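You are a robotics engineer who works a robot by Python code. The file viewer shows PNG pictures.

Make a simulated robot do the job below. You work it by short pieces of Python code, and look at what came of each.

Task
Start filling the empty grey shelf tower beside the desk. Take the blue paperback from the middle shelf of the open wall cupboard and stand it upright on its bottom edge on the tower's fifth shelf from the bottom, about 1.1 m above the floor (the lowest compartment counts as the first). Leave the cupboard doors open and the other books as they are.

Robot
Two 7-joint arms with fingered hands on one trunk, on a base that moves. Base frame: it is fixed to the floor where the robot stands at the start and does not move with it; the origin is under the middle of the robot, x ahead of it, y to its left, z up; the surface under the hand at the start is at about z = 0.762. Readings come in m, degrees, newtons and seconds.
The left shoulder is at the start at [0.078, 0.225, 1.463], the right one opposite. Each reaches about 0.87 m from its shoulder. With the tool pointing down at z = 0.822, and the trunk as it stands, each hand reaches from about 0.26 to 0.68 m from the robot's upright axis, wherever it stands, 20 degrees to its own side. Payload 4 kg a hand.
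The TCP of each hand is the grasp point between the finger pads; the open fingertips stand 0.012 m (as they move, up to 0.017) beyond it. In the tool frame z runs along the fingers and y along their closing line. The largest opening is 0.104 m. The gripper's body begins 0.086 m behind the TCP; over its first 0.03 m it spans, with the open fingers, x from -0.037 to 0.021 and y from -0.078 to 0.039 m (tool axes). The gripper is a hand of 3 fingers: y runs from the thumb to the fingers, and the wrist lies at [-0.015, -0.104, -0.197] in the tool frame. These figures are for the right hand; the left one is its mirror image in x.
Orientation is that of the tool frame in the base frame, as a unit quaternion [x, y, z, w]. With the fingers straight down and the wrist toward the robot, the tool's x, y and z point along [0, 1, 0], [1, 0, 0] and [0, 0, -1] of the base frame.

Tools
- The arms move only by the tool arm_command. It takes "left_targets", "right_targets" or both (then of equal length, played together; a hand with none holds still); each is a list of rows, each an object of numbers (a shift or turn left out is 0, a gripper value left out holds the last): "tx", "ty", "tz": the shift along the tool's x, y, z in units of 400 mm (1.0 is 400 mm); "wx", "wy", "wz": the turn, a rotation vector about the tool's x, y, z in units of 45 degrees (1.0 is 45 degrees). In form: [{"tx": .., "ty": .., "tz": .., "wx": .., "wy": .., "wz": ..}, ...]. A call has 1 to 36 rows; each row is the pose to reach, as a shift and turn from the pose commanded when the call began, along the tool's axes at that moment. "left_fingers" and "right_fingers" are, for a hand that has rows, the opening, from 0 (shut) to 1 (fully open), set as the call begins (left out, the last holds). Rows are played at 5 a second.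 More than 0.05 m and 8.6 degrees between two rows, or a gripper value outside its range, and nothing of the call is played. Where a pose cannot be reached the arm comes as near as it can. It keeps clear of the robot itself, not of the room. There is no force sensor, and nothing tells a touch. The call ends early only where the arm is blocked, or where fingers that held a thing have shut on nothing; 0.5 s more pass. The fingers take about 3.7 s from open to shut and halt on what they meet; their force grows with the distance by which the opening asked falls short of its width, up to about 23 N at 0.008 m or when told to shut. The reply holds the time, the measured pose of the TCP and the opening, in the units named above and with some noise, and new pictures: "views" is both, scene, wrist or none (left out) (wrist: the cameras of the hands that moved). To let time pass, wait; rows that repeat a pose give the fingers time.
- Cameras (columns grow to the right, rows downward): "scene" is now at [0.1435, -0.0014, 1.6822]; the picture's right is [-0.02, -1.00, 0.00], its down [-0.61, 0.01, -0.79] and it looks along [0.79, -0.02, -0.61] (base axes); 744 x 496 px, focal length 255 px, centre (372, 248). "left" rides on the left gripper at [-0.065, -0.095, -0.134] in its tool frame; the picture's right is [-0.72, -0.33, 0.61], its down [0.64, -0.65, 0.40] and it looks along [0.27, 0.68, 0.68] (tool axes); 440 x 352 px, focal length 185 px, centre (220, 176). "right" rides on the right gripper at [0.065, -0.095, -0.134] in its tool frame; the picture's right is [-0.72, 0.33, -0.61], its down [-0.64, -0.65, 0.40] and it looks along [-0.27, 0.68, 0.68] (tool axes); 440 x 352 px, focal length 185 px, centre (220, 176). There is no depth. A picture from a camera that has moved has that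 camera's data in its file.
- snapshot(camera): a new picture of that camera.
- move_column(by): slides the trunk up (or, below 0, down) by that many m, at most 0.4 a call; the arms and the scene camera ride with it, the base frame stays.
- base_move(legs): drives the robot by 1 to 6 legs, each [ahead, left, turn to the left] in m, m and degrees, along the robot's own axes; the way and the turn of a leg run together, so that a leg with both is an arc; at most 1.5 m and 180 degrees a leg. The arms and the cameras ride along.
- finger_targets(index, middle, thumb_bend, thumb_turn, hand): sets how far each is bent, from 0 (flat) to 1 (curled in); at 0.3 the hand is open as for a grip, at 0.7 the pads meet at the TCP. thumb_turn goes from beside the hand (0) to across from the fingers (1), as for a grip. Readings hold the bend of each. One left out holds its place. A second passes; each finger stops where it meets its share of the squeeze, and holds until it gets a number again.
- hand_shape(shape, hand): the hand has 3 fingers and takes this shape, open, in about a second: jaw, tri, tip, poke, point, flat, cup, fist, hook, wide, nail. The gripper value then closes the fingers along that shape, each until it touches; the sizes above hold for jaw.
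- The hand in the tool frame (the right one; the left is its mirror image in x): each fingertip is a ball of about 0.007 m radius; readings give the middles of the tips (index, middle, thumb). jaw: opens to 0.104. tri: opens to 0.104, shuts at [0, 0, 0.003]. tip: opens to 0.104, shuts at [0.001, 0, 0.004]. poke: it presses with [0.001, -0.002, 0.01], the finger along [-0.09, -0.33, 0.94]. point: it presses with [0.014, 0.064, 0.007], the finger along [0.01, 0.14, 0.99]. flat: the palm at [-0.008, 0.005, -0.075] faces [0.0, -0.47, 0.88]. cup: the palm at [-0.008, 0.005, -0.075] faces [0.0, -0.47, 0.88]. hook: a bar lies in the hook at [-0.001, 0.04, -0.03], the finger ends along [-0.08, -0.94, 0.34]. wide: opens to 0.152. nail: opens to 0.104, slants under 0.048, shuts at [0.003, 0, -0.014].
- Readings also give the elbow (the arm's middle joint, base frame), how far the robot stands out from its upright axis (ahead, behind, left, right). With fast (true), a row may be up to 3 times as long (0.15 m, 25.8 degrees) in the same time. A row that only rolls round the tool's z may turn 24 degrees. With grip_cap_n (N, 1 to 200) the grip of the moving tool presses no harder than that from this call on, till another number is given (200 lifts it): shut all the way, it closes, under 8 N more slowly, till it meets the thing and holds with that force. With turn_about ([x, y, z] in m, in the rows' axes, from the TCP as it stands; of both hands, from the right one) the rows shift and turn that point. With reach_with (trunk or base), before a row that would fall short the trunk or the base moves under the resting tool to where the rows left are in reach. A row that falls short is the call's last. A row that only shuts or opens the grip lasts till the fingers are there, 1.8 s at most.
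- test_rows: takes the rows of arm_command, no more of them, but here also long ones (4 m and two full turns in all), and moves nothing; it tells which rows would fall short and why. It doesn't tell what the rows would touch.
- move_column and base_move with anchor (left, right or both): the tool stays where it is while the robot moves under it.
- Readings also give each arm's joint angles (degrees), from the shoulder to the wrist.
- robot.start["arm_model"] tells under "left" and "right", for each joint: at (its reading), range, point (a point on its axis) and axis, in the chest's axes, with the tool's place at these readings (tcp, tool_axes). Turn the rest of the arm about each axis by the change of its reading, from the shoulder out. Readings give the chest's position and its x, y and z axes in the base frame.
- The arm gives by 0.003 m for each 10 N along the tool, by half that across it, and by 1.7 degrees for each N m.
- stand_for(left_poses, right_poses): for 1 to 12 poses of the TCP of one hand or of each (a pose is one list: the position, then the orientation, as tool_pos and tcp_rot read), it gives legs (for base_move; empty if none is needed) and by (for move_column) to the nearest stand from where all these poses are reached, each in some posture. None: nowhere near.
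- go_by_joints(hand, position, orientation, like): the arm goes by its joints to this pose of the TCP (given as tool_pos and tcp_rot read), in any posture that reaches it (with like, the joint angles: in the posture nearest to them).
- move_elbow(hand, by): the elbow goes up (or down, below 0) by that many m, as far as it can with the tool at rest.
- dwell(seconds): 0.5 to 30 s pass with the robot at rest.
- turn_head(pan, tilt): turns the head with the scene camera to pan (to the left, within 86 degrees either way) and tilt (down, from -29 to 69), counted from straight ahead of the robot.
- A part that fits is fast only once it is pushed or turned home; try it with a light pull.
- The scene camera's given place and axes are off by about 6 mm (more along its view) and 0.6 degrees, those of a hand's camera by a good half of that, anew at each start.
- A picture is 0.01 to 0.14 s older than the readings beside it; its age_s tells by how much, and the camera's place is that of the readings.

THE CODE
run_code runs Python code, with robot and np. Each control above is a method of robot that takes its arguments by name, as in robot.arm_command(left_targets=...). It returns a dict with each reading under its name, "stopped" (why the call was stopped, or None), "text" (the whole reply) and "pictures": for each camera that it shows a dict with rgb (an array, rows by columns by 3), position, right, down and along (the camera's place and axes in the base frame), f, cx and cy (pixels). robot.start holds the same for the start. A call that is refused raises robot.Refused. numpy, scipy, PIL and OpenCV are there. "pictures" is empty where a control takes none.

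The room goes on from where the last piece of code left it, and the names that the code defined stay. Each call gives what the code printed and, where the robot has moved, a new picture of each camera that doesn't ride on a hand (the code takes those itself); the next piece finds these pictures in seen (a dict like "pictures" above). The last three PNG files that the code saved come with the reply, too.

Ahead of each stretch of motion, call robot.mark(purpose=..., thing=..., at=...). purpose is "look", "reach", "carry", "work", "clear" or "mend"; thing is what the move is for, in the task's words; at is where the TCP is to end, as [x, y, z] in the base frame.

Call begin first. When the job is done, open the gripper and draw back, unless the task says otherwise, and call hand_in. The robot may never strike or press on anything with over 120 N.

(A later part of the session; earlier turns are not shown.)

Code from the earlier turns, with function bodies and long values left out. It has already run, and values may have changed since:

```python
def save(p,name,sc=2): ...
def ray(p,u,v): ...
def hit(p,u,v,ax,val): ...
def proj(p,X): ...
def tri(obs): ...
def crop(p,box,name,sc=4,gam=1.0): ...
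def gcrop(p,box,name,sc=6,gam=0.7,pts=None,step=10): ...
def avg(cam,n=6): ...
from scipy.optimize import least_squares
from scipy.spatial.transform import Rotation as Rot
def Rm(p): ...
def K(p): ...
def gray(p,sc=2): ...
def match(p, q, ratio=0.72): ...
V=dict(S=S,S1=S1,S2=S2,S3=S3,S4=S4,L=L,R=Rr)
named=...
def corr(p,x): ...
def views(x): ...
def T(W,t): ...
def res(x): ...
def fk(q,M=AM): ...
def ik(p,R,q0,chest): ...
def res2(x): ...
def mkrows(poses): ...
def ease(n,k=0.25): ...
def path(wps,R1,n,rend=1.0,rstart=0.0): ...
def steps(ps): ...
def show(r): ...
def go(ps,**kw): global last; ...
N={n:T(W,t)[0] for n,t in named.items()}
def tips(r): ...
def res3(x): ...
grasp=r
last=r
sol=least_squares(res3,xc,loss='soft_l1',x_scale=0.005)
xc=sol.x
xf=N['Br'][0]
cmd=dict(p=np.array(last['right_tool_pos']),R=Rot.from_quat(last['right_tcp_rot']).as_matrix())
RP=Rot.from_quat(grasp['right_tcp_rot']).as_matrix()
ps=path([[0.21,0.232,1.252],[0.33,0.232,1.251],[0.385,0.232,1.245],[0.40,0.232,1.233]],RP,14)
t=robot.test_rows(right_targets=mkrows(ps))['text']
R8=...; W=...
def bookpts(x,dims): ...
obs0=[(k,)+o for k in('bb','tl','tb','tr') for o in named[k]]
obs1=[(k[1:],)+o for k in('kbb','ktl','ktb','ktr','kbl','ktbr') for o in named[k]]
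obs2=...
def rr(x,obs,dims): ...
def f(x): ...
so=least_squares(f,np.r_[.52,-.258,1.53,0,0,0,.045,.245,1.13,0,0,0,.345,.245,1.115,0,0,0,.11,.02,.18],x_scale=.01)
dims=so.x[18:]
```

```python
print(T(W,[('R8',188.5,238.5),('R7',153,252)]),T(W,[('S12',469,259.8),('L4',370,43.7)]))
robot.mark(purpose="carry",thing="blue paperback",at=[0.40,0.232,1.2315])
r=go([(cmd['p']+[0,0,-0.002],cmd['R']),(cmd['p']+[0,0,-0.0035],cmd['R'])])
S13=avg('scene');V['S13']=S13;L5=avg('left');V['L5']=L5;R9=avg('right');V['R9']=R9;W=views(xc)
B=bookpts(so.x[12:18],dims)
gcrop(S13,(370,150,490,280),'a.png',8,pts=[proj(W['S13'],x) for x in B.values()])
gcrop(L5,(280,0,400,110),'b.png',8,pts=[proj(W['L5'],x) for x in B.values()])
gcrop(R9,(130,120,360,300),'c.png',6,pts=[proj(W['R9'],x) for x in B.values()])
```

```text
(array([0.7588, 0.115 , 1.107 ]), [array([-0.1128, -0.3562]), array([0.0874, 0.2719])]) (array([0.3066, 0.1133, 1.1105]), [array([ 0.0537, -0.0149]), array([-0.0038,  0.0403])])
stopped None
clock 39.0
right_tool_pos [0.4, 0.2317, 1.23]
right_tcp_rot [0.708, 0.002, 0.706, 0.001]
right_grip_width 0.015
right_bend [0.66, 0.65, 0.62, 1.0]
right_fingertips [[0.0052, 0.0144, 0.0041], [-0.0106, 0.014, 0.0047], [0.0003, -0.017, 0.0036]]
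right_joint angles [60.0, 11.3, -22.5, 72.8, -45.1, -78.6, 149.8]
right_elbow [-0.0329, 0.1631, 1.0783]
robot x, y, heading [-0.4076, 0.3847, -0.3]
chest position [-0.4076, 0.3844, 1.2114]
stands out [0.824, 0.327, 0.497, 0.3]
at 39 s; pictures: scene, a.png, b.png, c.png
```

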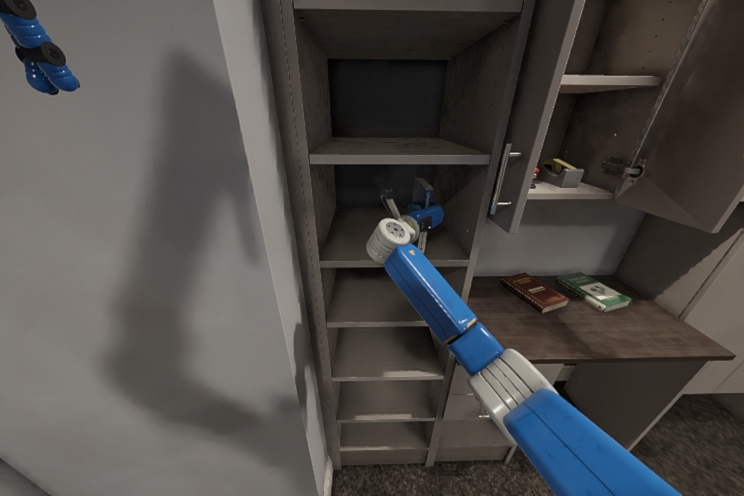

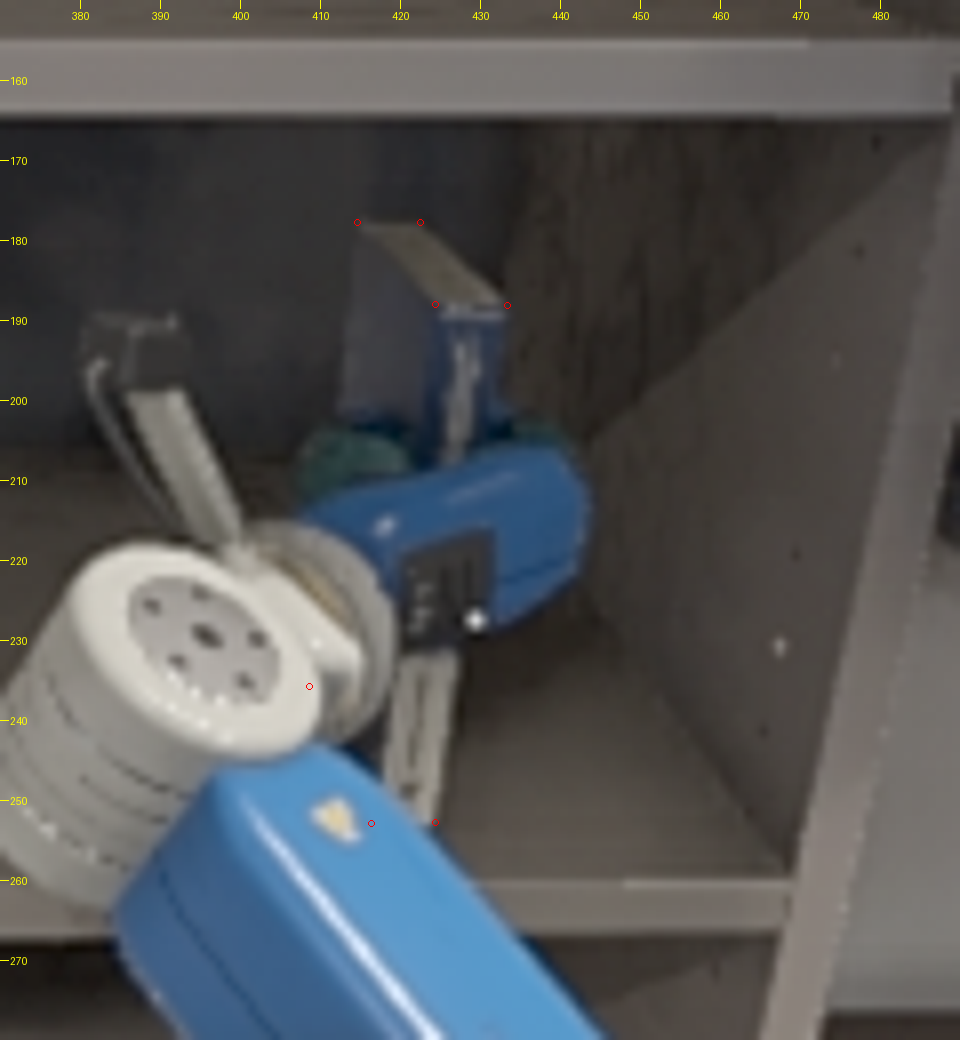

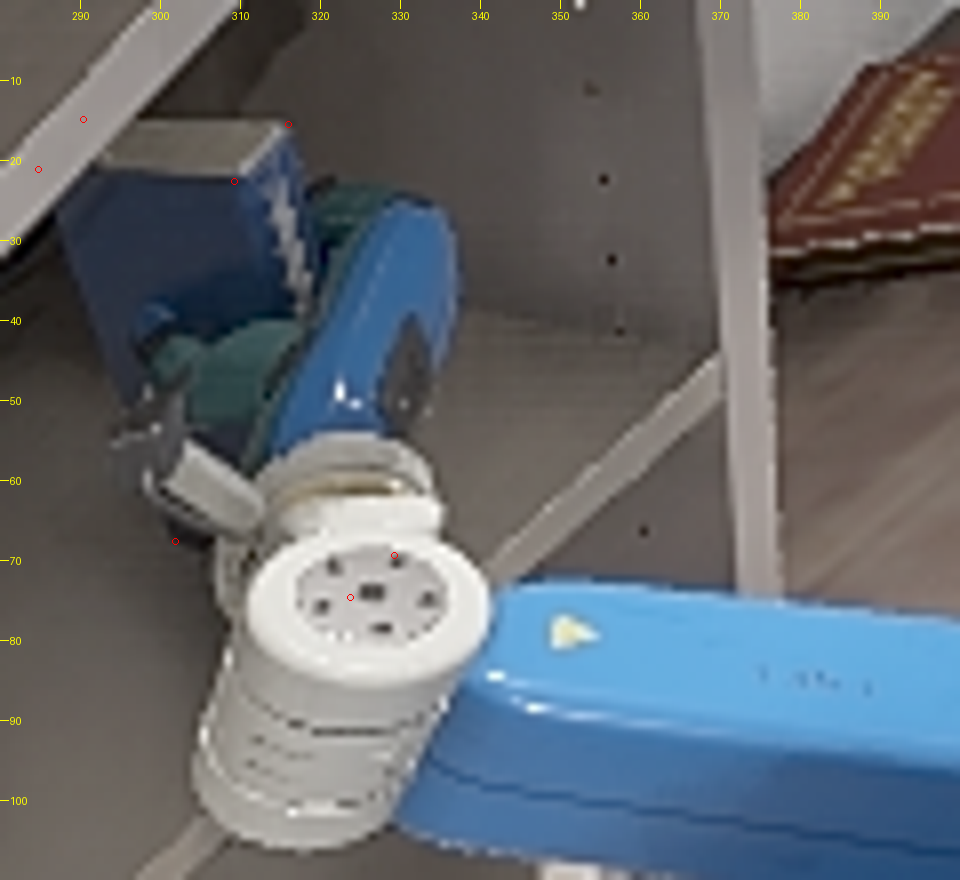

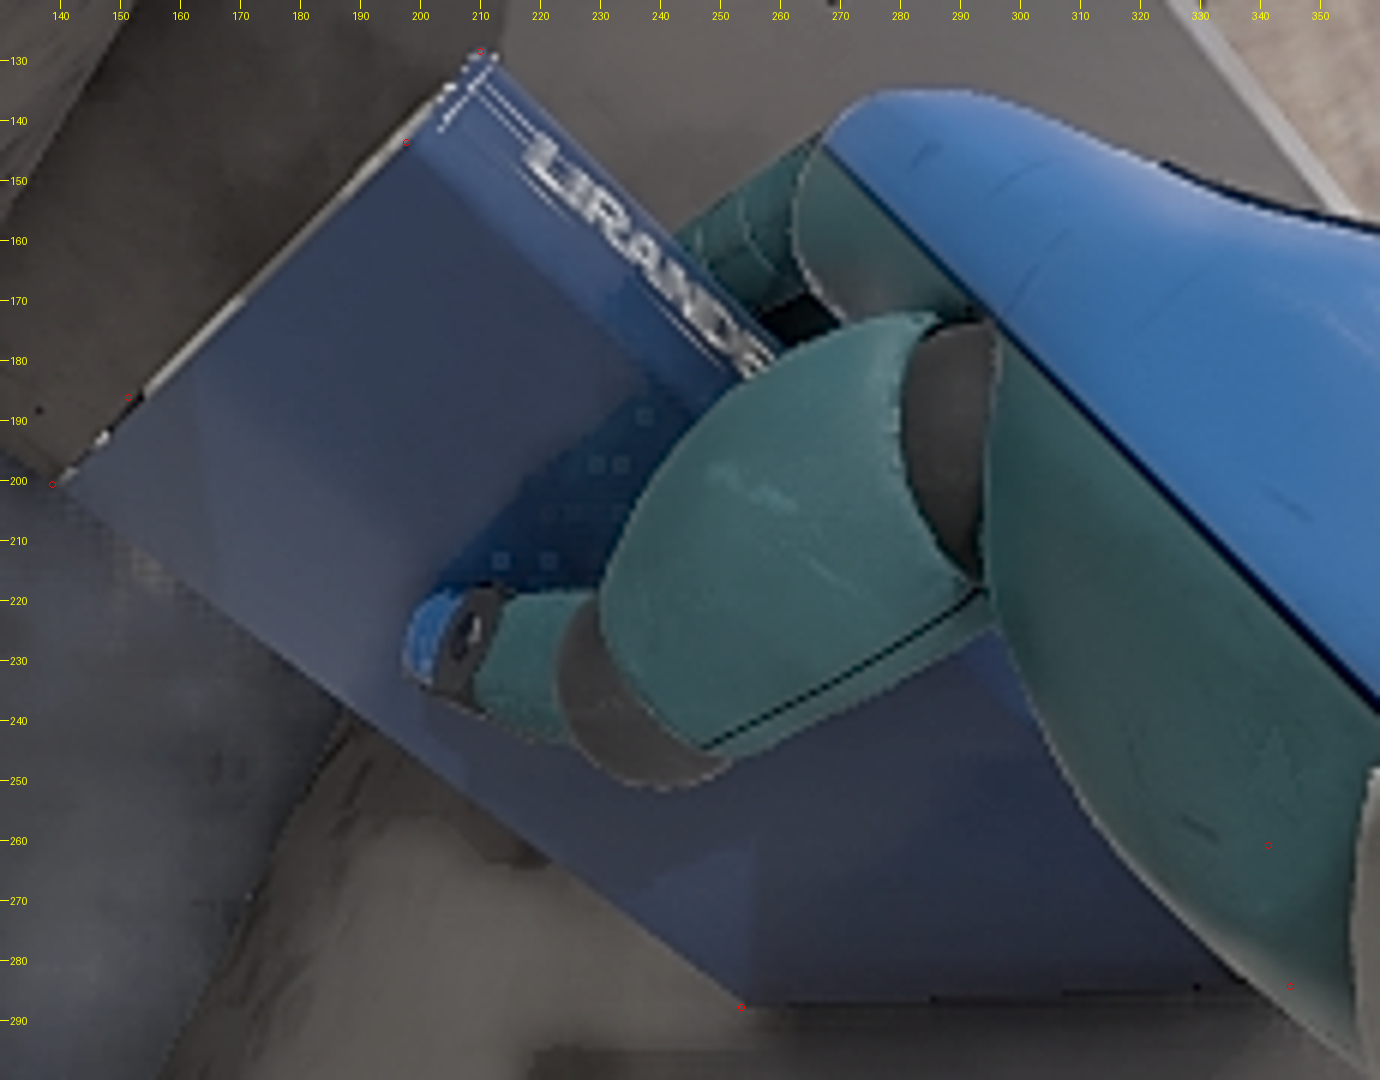

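```python
robot.mark(purpose="clear",thing="blue paperback",at=[0.17,0.228,1.235])
r=go([(cmd['p'],cmd['R'])],right_fingers=0.65)
S14=avg('scene');V['S14']=S14;R10=avg('right');V['R10']=R10;W=views(xc)
gcrop(S14,(370,150,490,280),'a.png',6,pts=[proj(W['S14'],x) for x in B.values()])
gcrop(R10,(130,120,360,300),'c.png',5,pts=[proj(W['R10'],x) for x in B.values()])
```

```text
stopped None
clock 41.0
right_tool_pos [0.3994, 0.2319, 1.2297]
right_tcp_rot [0.708, 0.002, 0.706, 0.001]
right_grip_width 0.0684
right_bend [0.44, 0.44, 0.44, 0.99]
right_fingertips [[0.0056, 0.0413, 0.004], [-0.0113, 0.0396, 0.004], [-0.0003, -0.042, 0.0027]]
right_joint angles [60.0, 11.2, -22.5, 72.6, -45.1, -78.5, 149.9]
right_elbow [-0.0329, 0.1631, 1.0783]
robot x, y, heading [-0.4075, 0.3847, -0.3]
chest position [-0.4077, 0.3844, 1.2114]
stands out [0.825, 0.327, 0.497, 0.3]
at 41 s; pictures: scene, a.png, c.png
```

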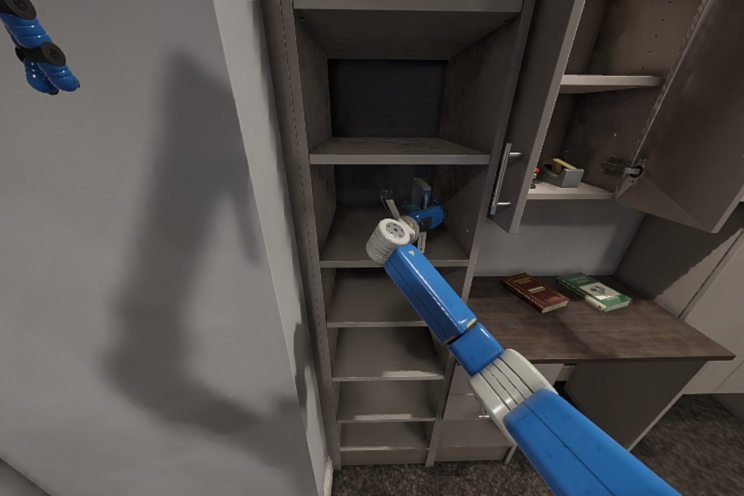

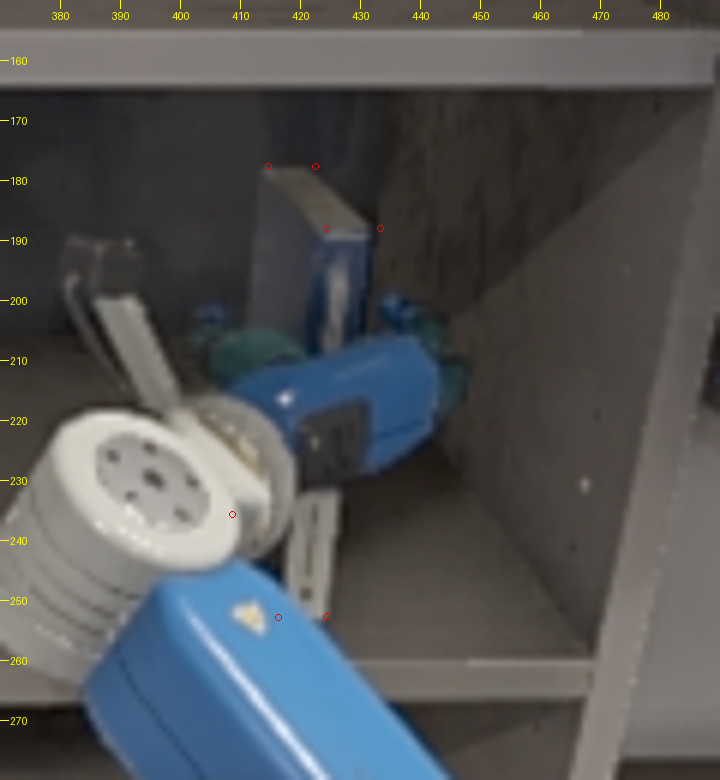

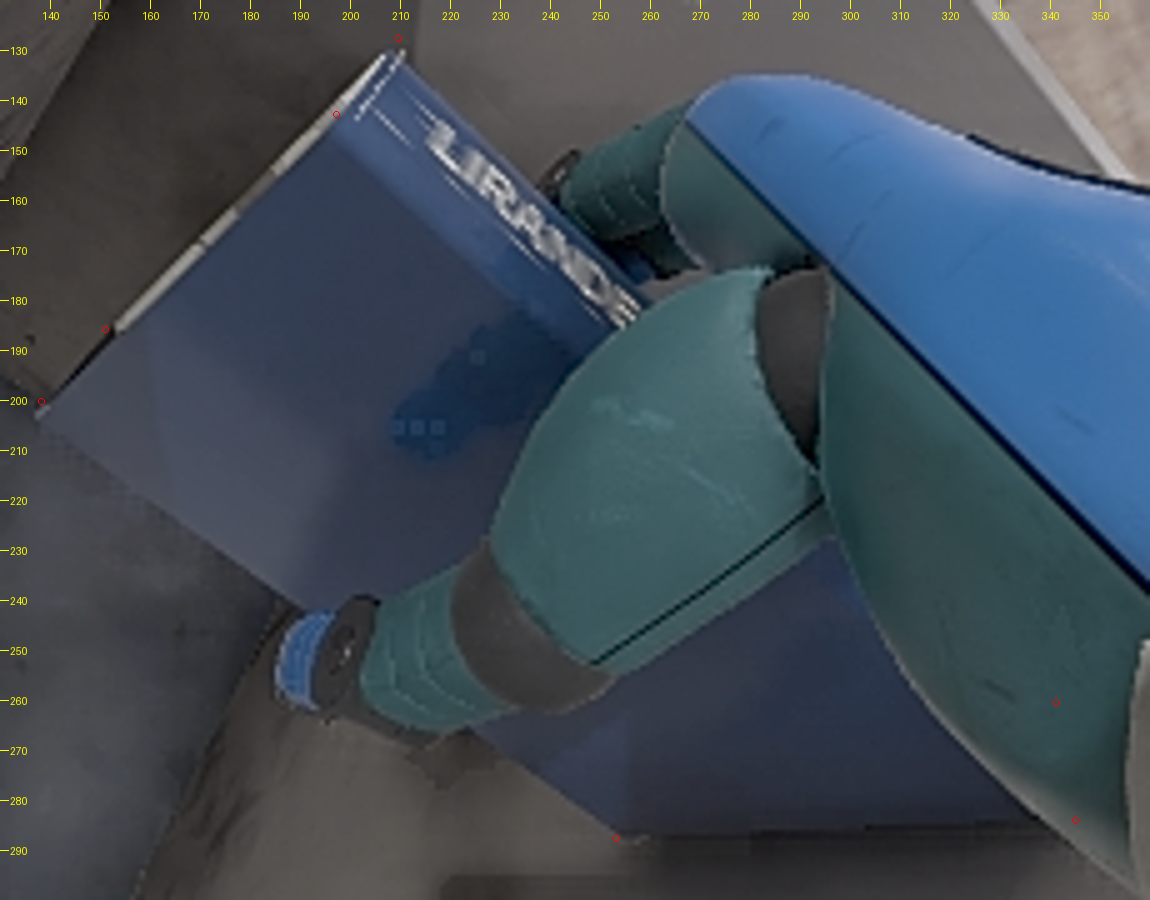

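```python
ps=path([[0.31,0.232,1.2295],[0.17,0.232,1.2295]],cmd['R'],12)
r=go(ps)
S15=avg('scene');V['S15']=S15;R11=avg('right');V['R11']=R11;L6=avg('left');V['L6']=L6;W=views(xc)
crop(S15,(0,0,744,496),'a.png',2,0.7)
gcrop(L6,(240,0,420,140),'b.png',6,pts=[proj(W['L6'],x) for x in B.values()])
gcrop(R11,(60,120,290,320),'c.png',5,pts=[proj(W['R11'],x) for x in B.values()])
```

```text
stopped None
clock 43.7
right_tool_pos [0.1699, 0.2326, 1.23]
right_tcp_rot [0.708, 0.003, 0.706, 0.0]
right_grip_width 0.0684
right_bend [0.44, 0.44, 0.44, 0.99]
right_fingertips [[0.0056, 0.0413, 0.004], [-0.0113, 0.0396, 0.004], [-0.0003, -0.042, 0.0027]]
right_joint angles [38.7, 12.2, -30.5, 125.3, -55.2, -103.5, 127.6]
right_elbow [-0.1088, 0.1303, 0.9821]
robot x, y, heading [-0.4076, 0.3847, -0.3]
chest position [-0.4077, 0.3847, 1.2108]
stands out [0.596, 0.327, 0.497, 0.326]
at 44 s; pictures: scene, a.png, b.png, c.png
```

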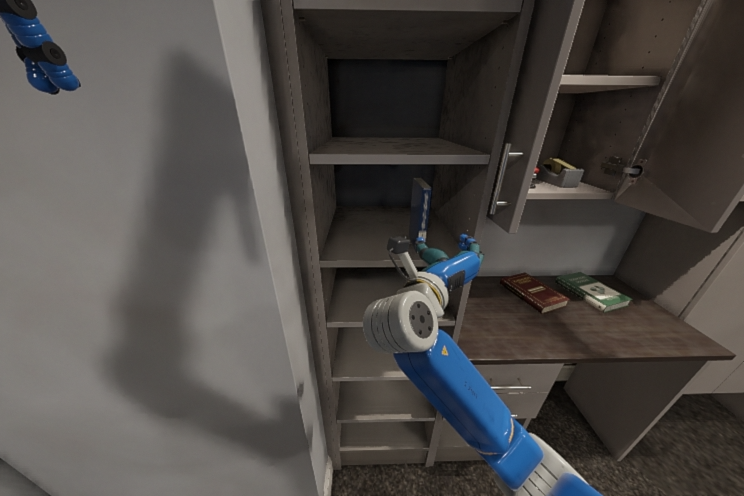

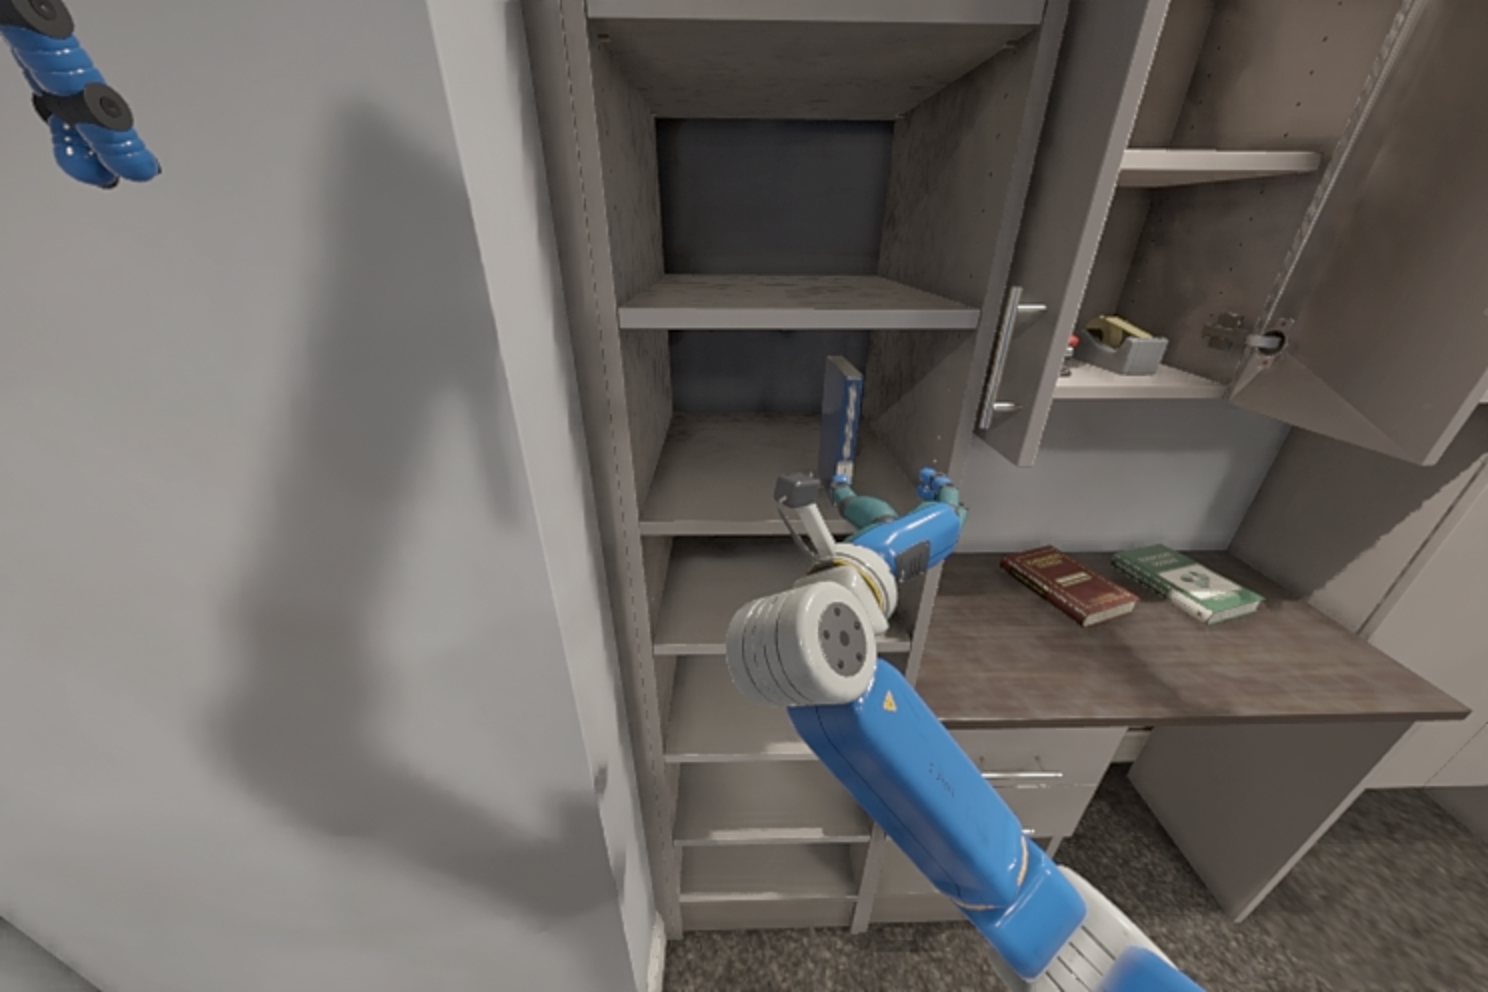

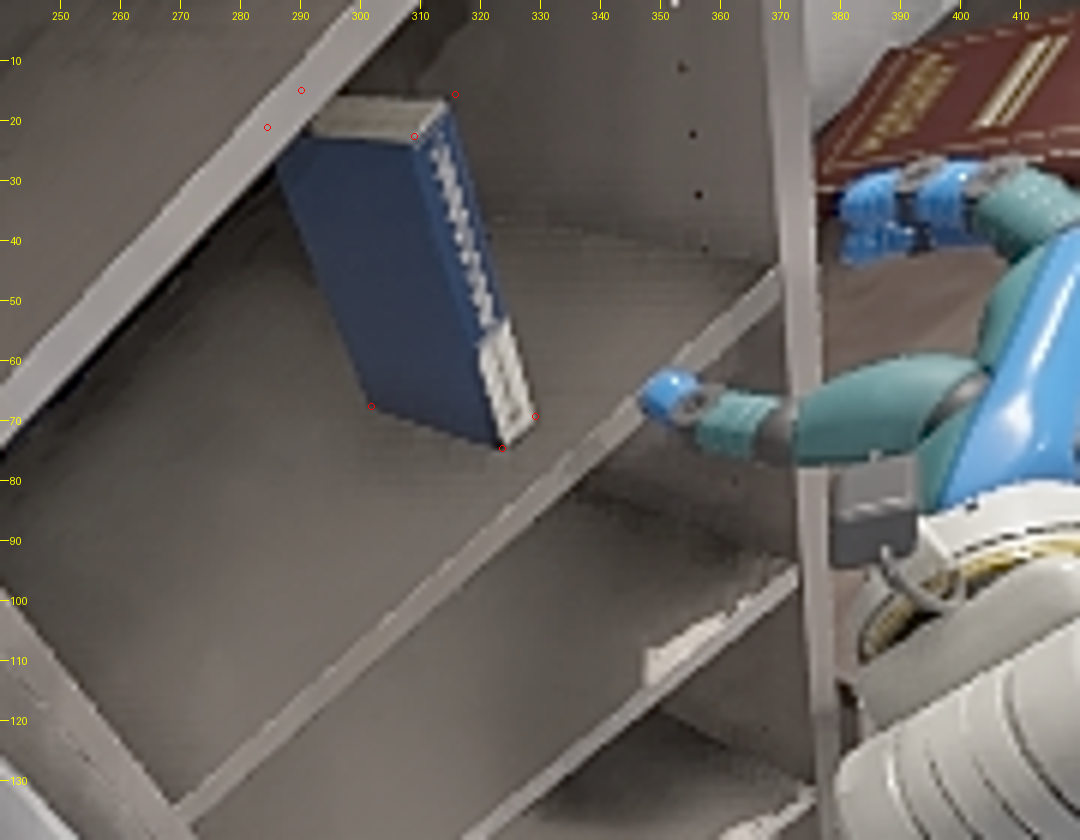

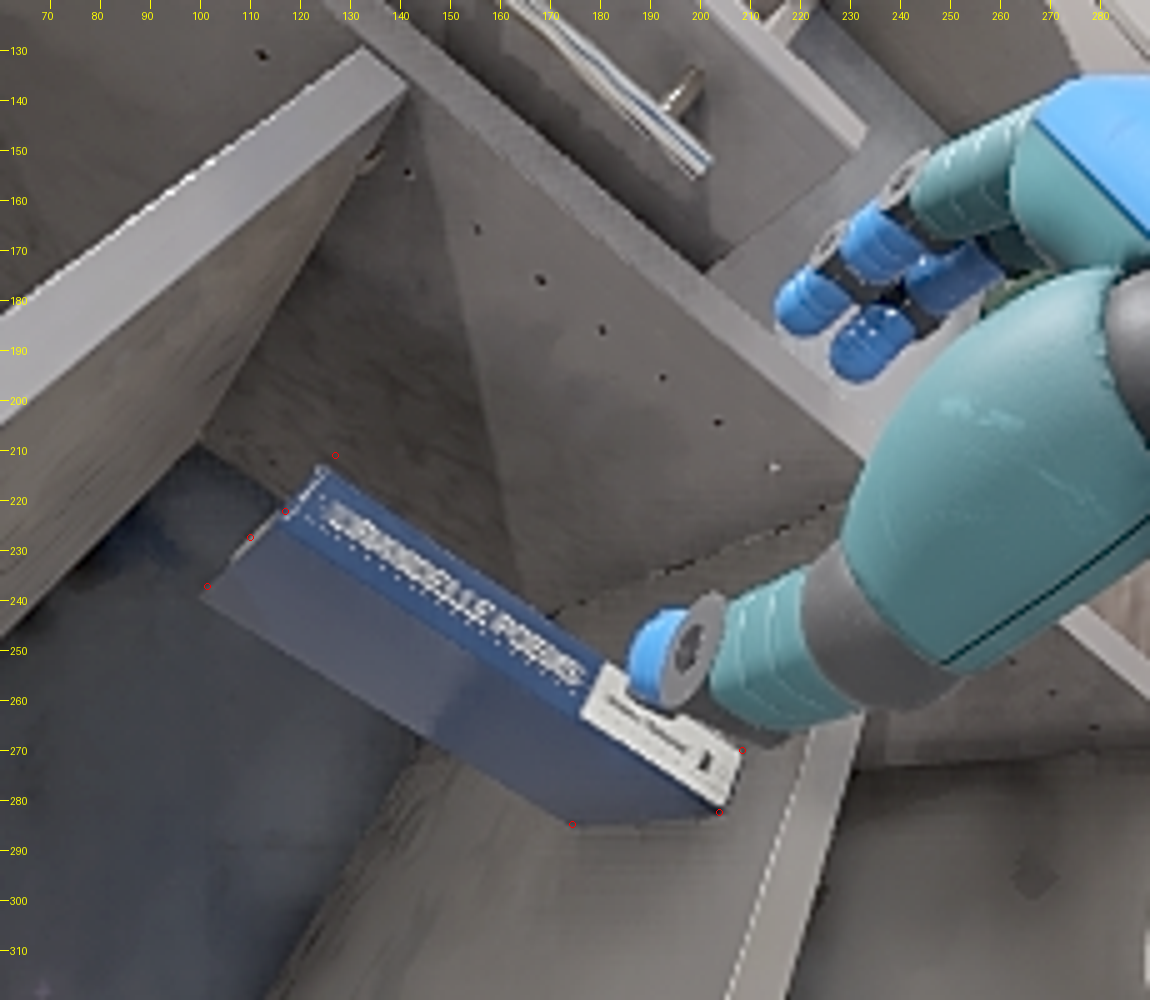

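Request:
hand_in()

```text
Handed in.
```

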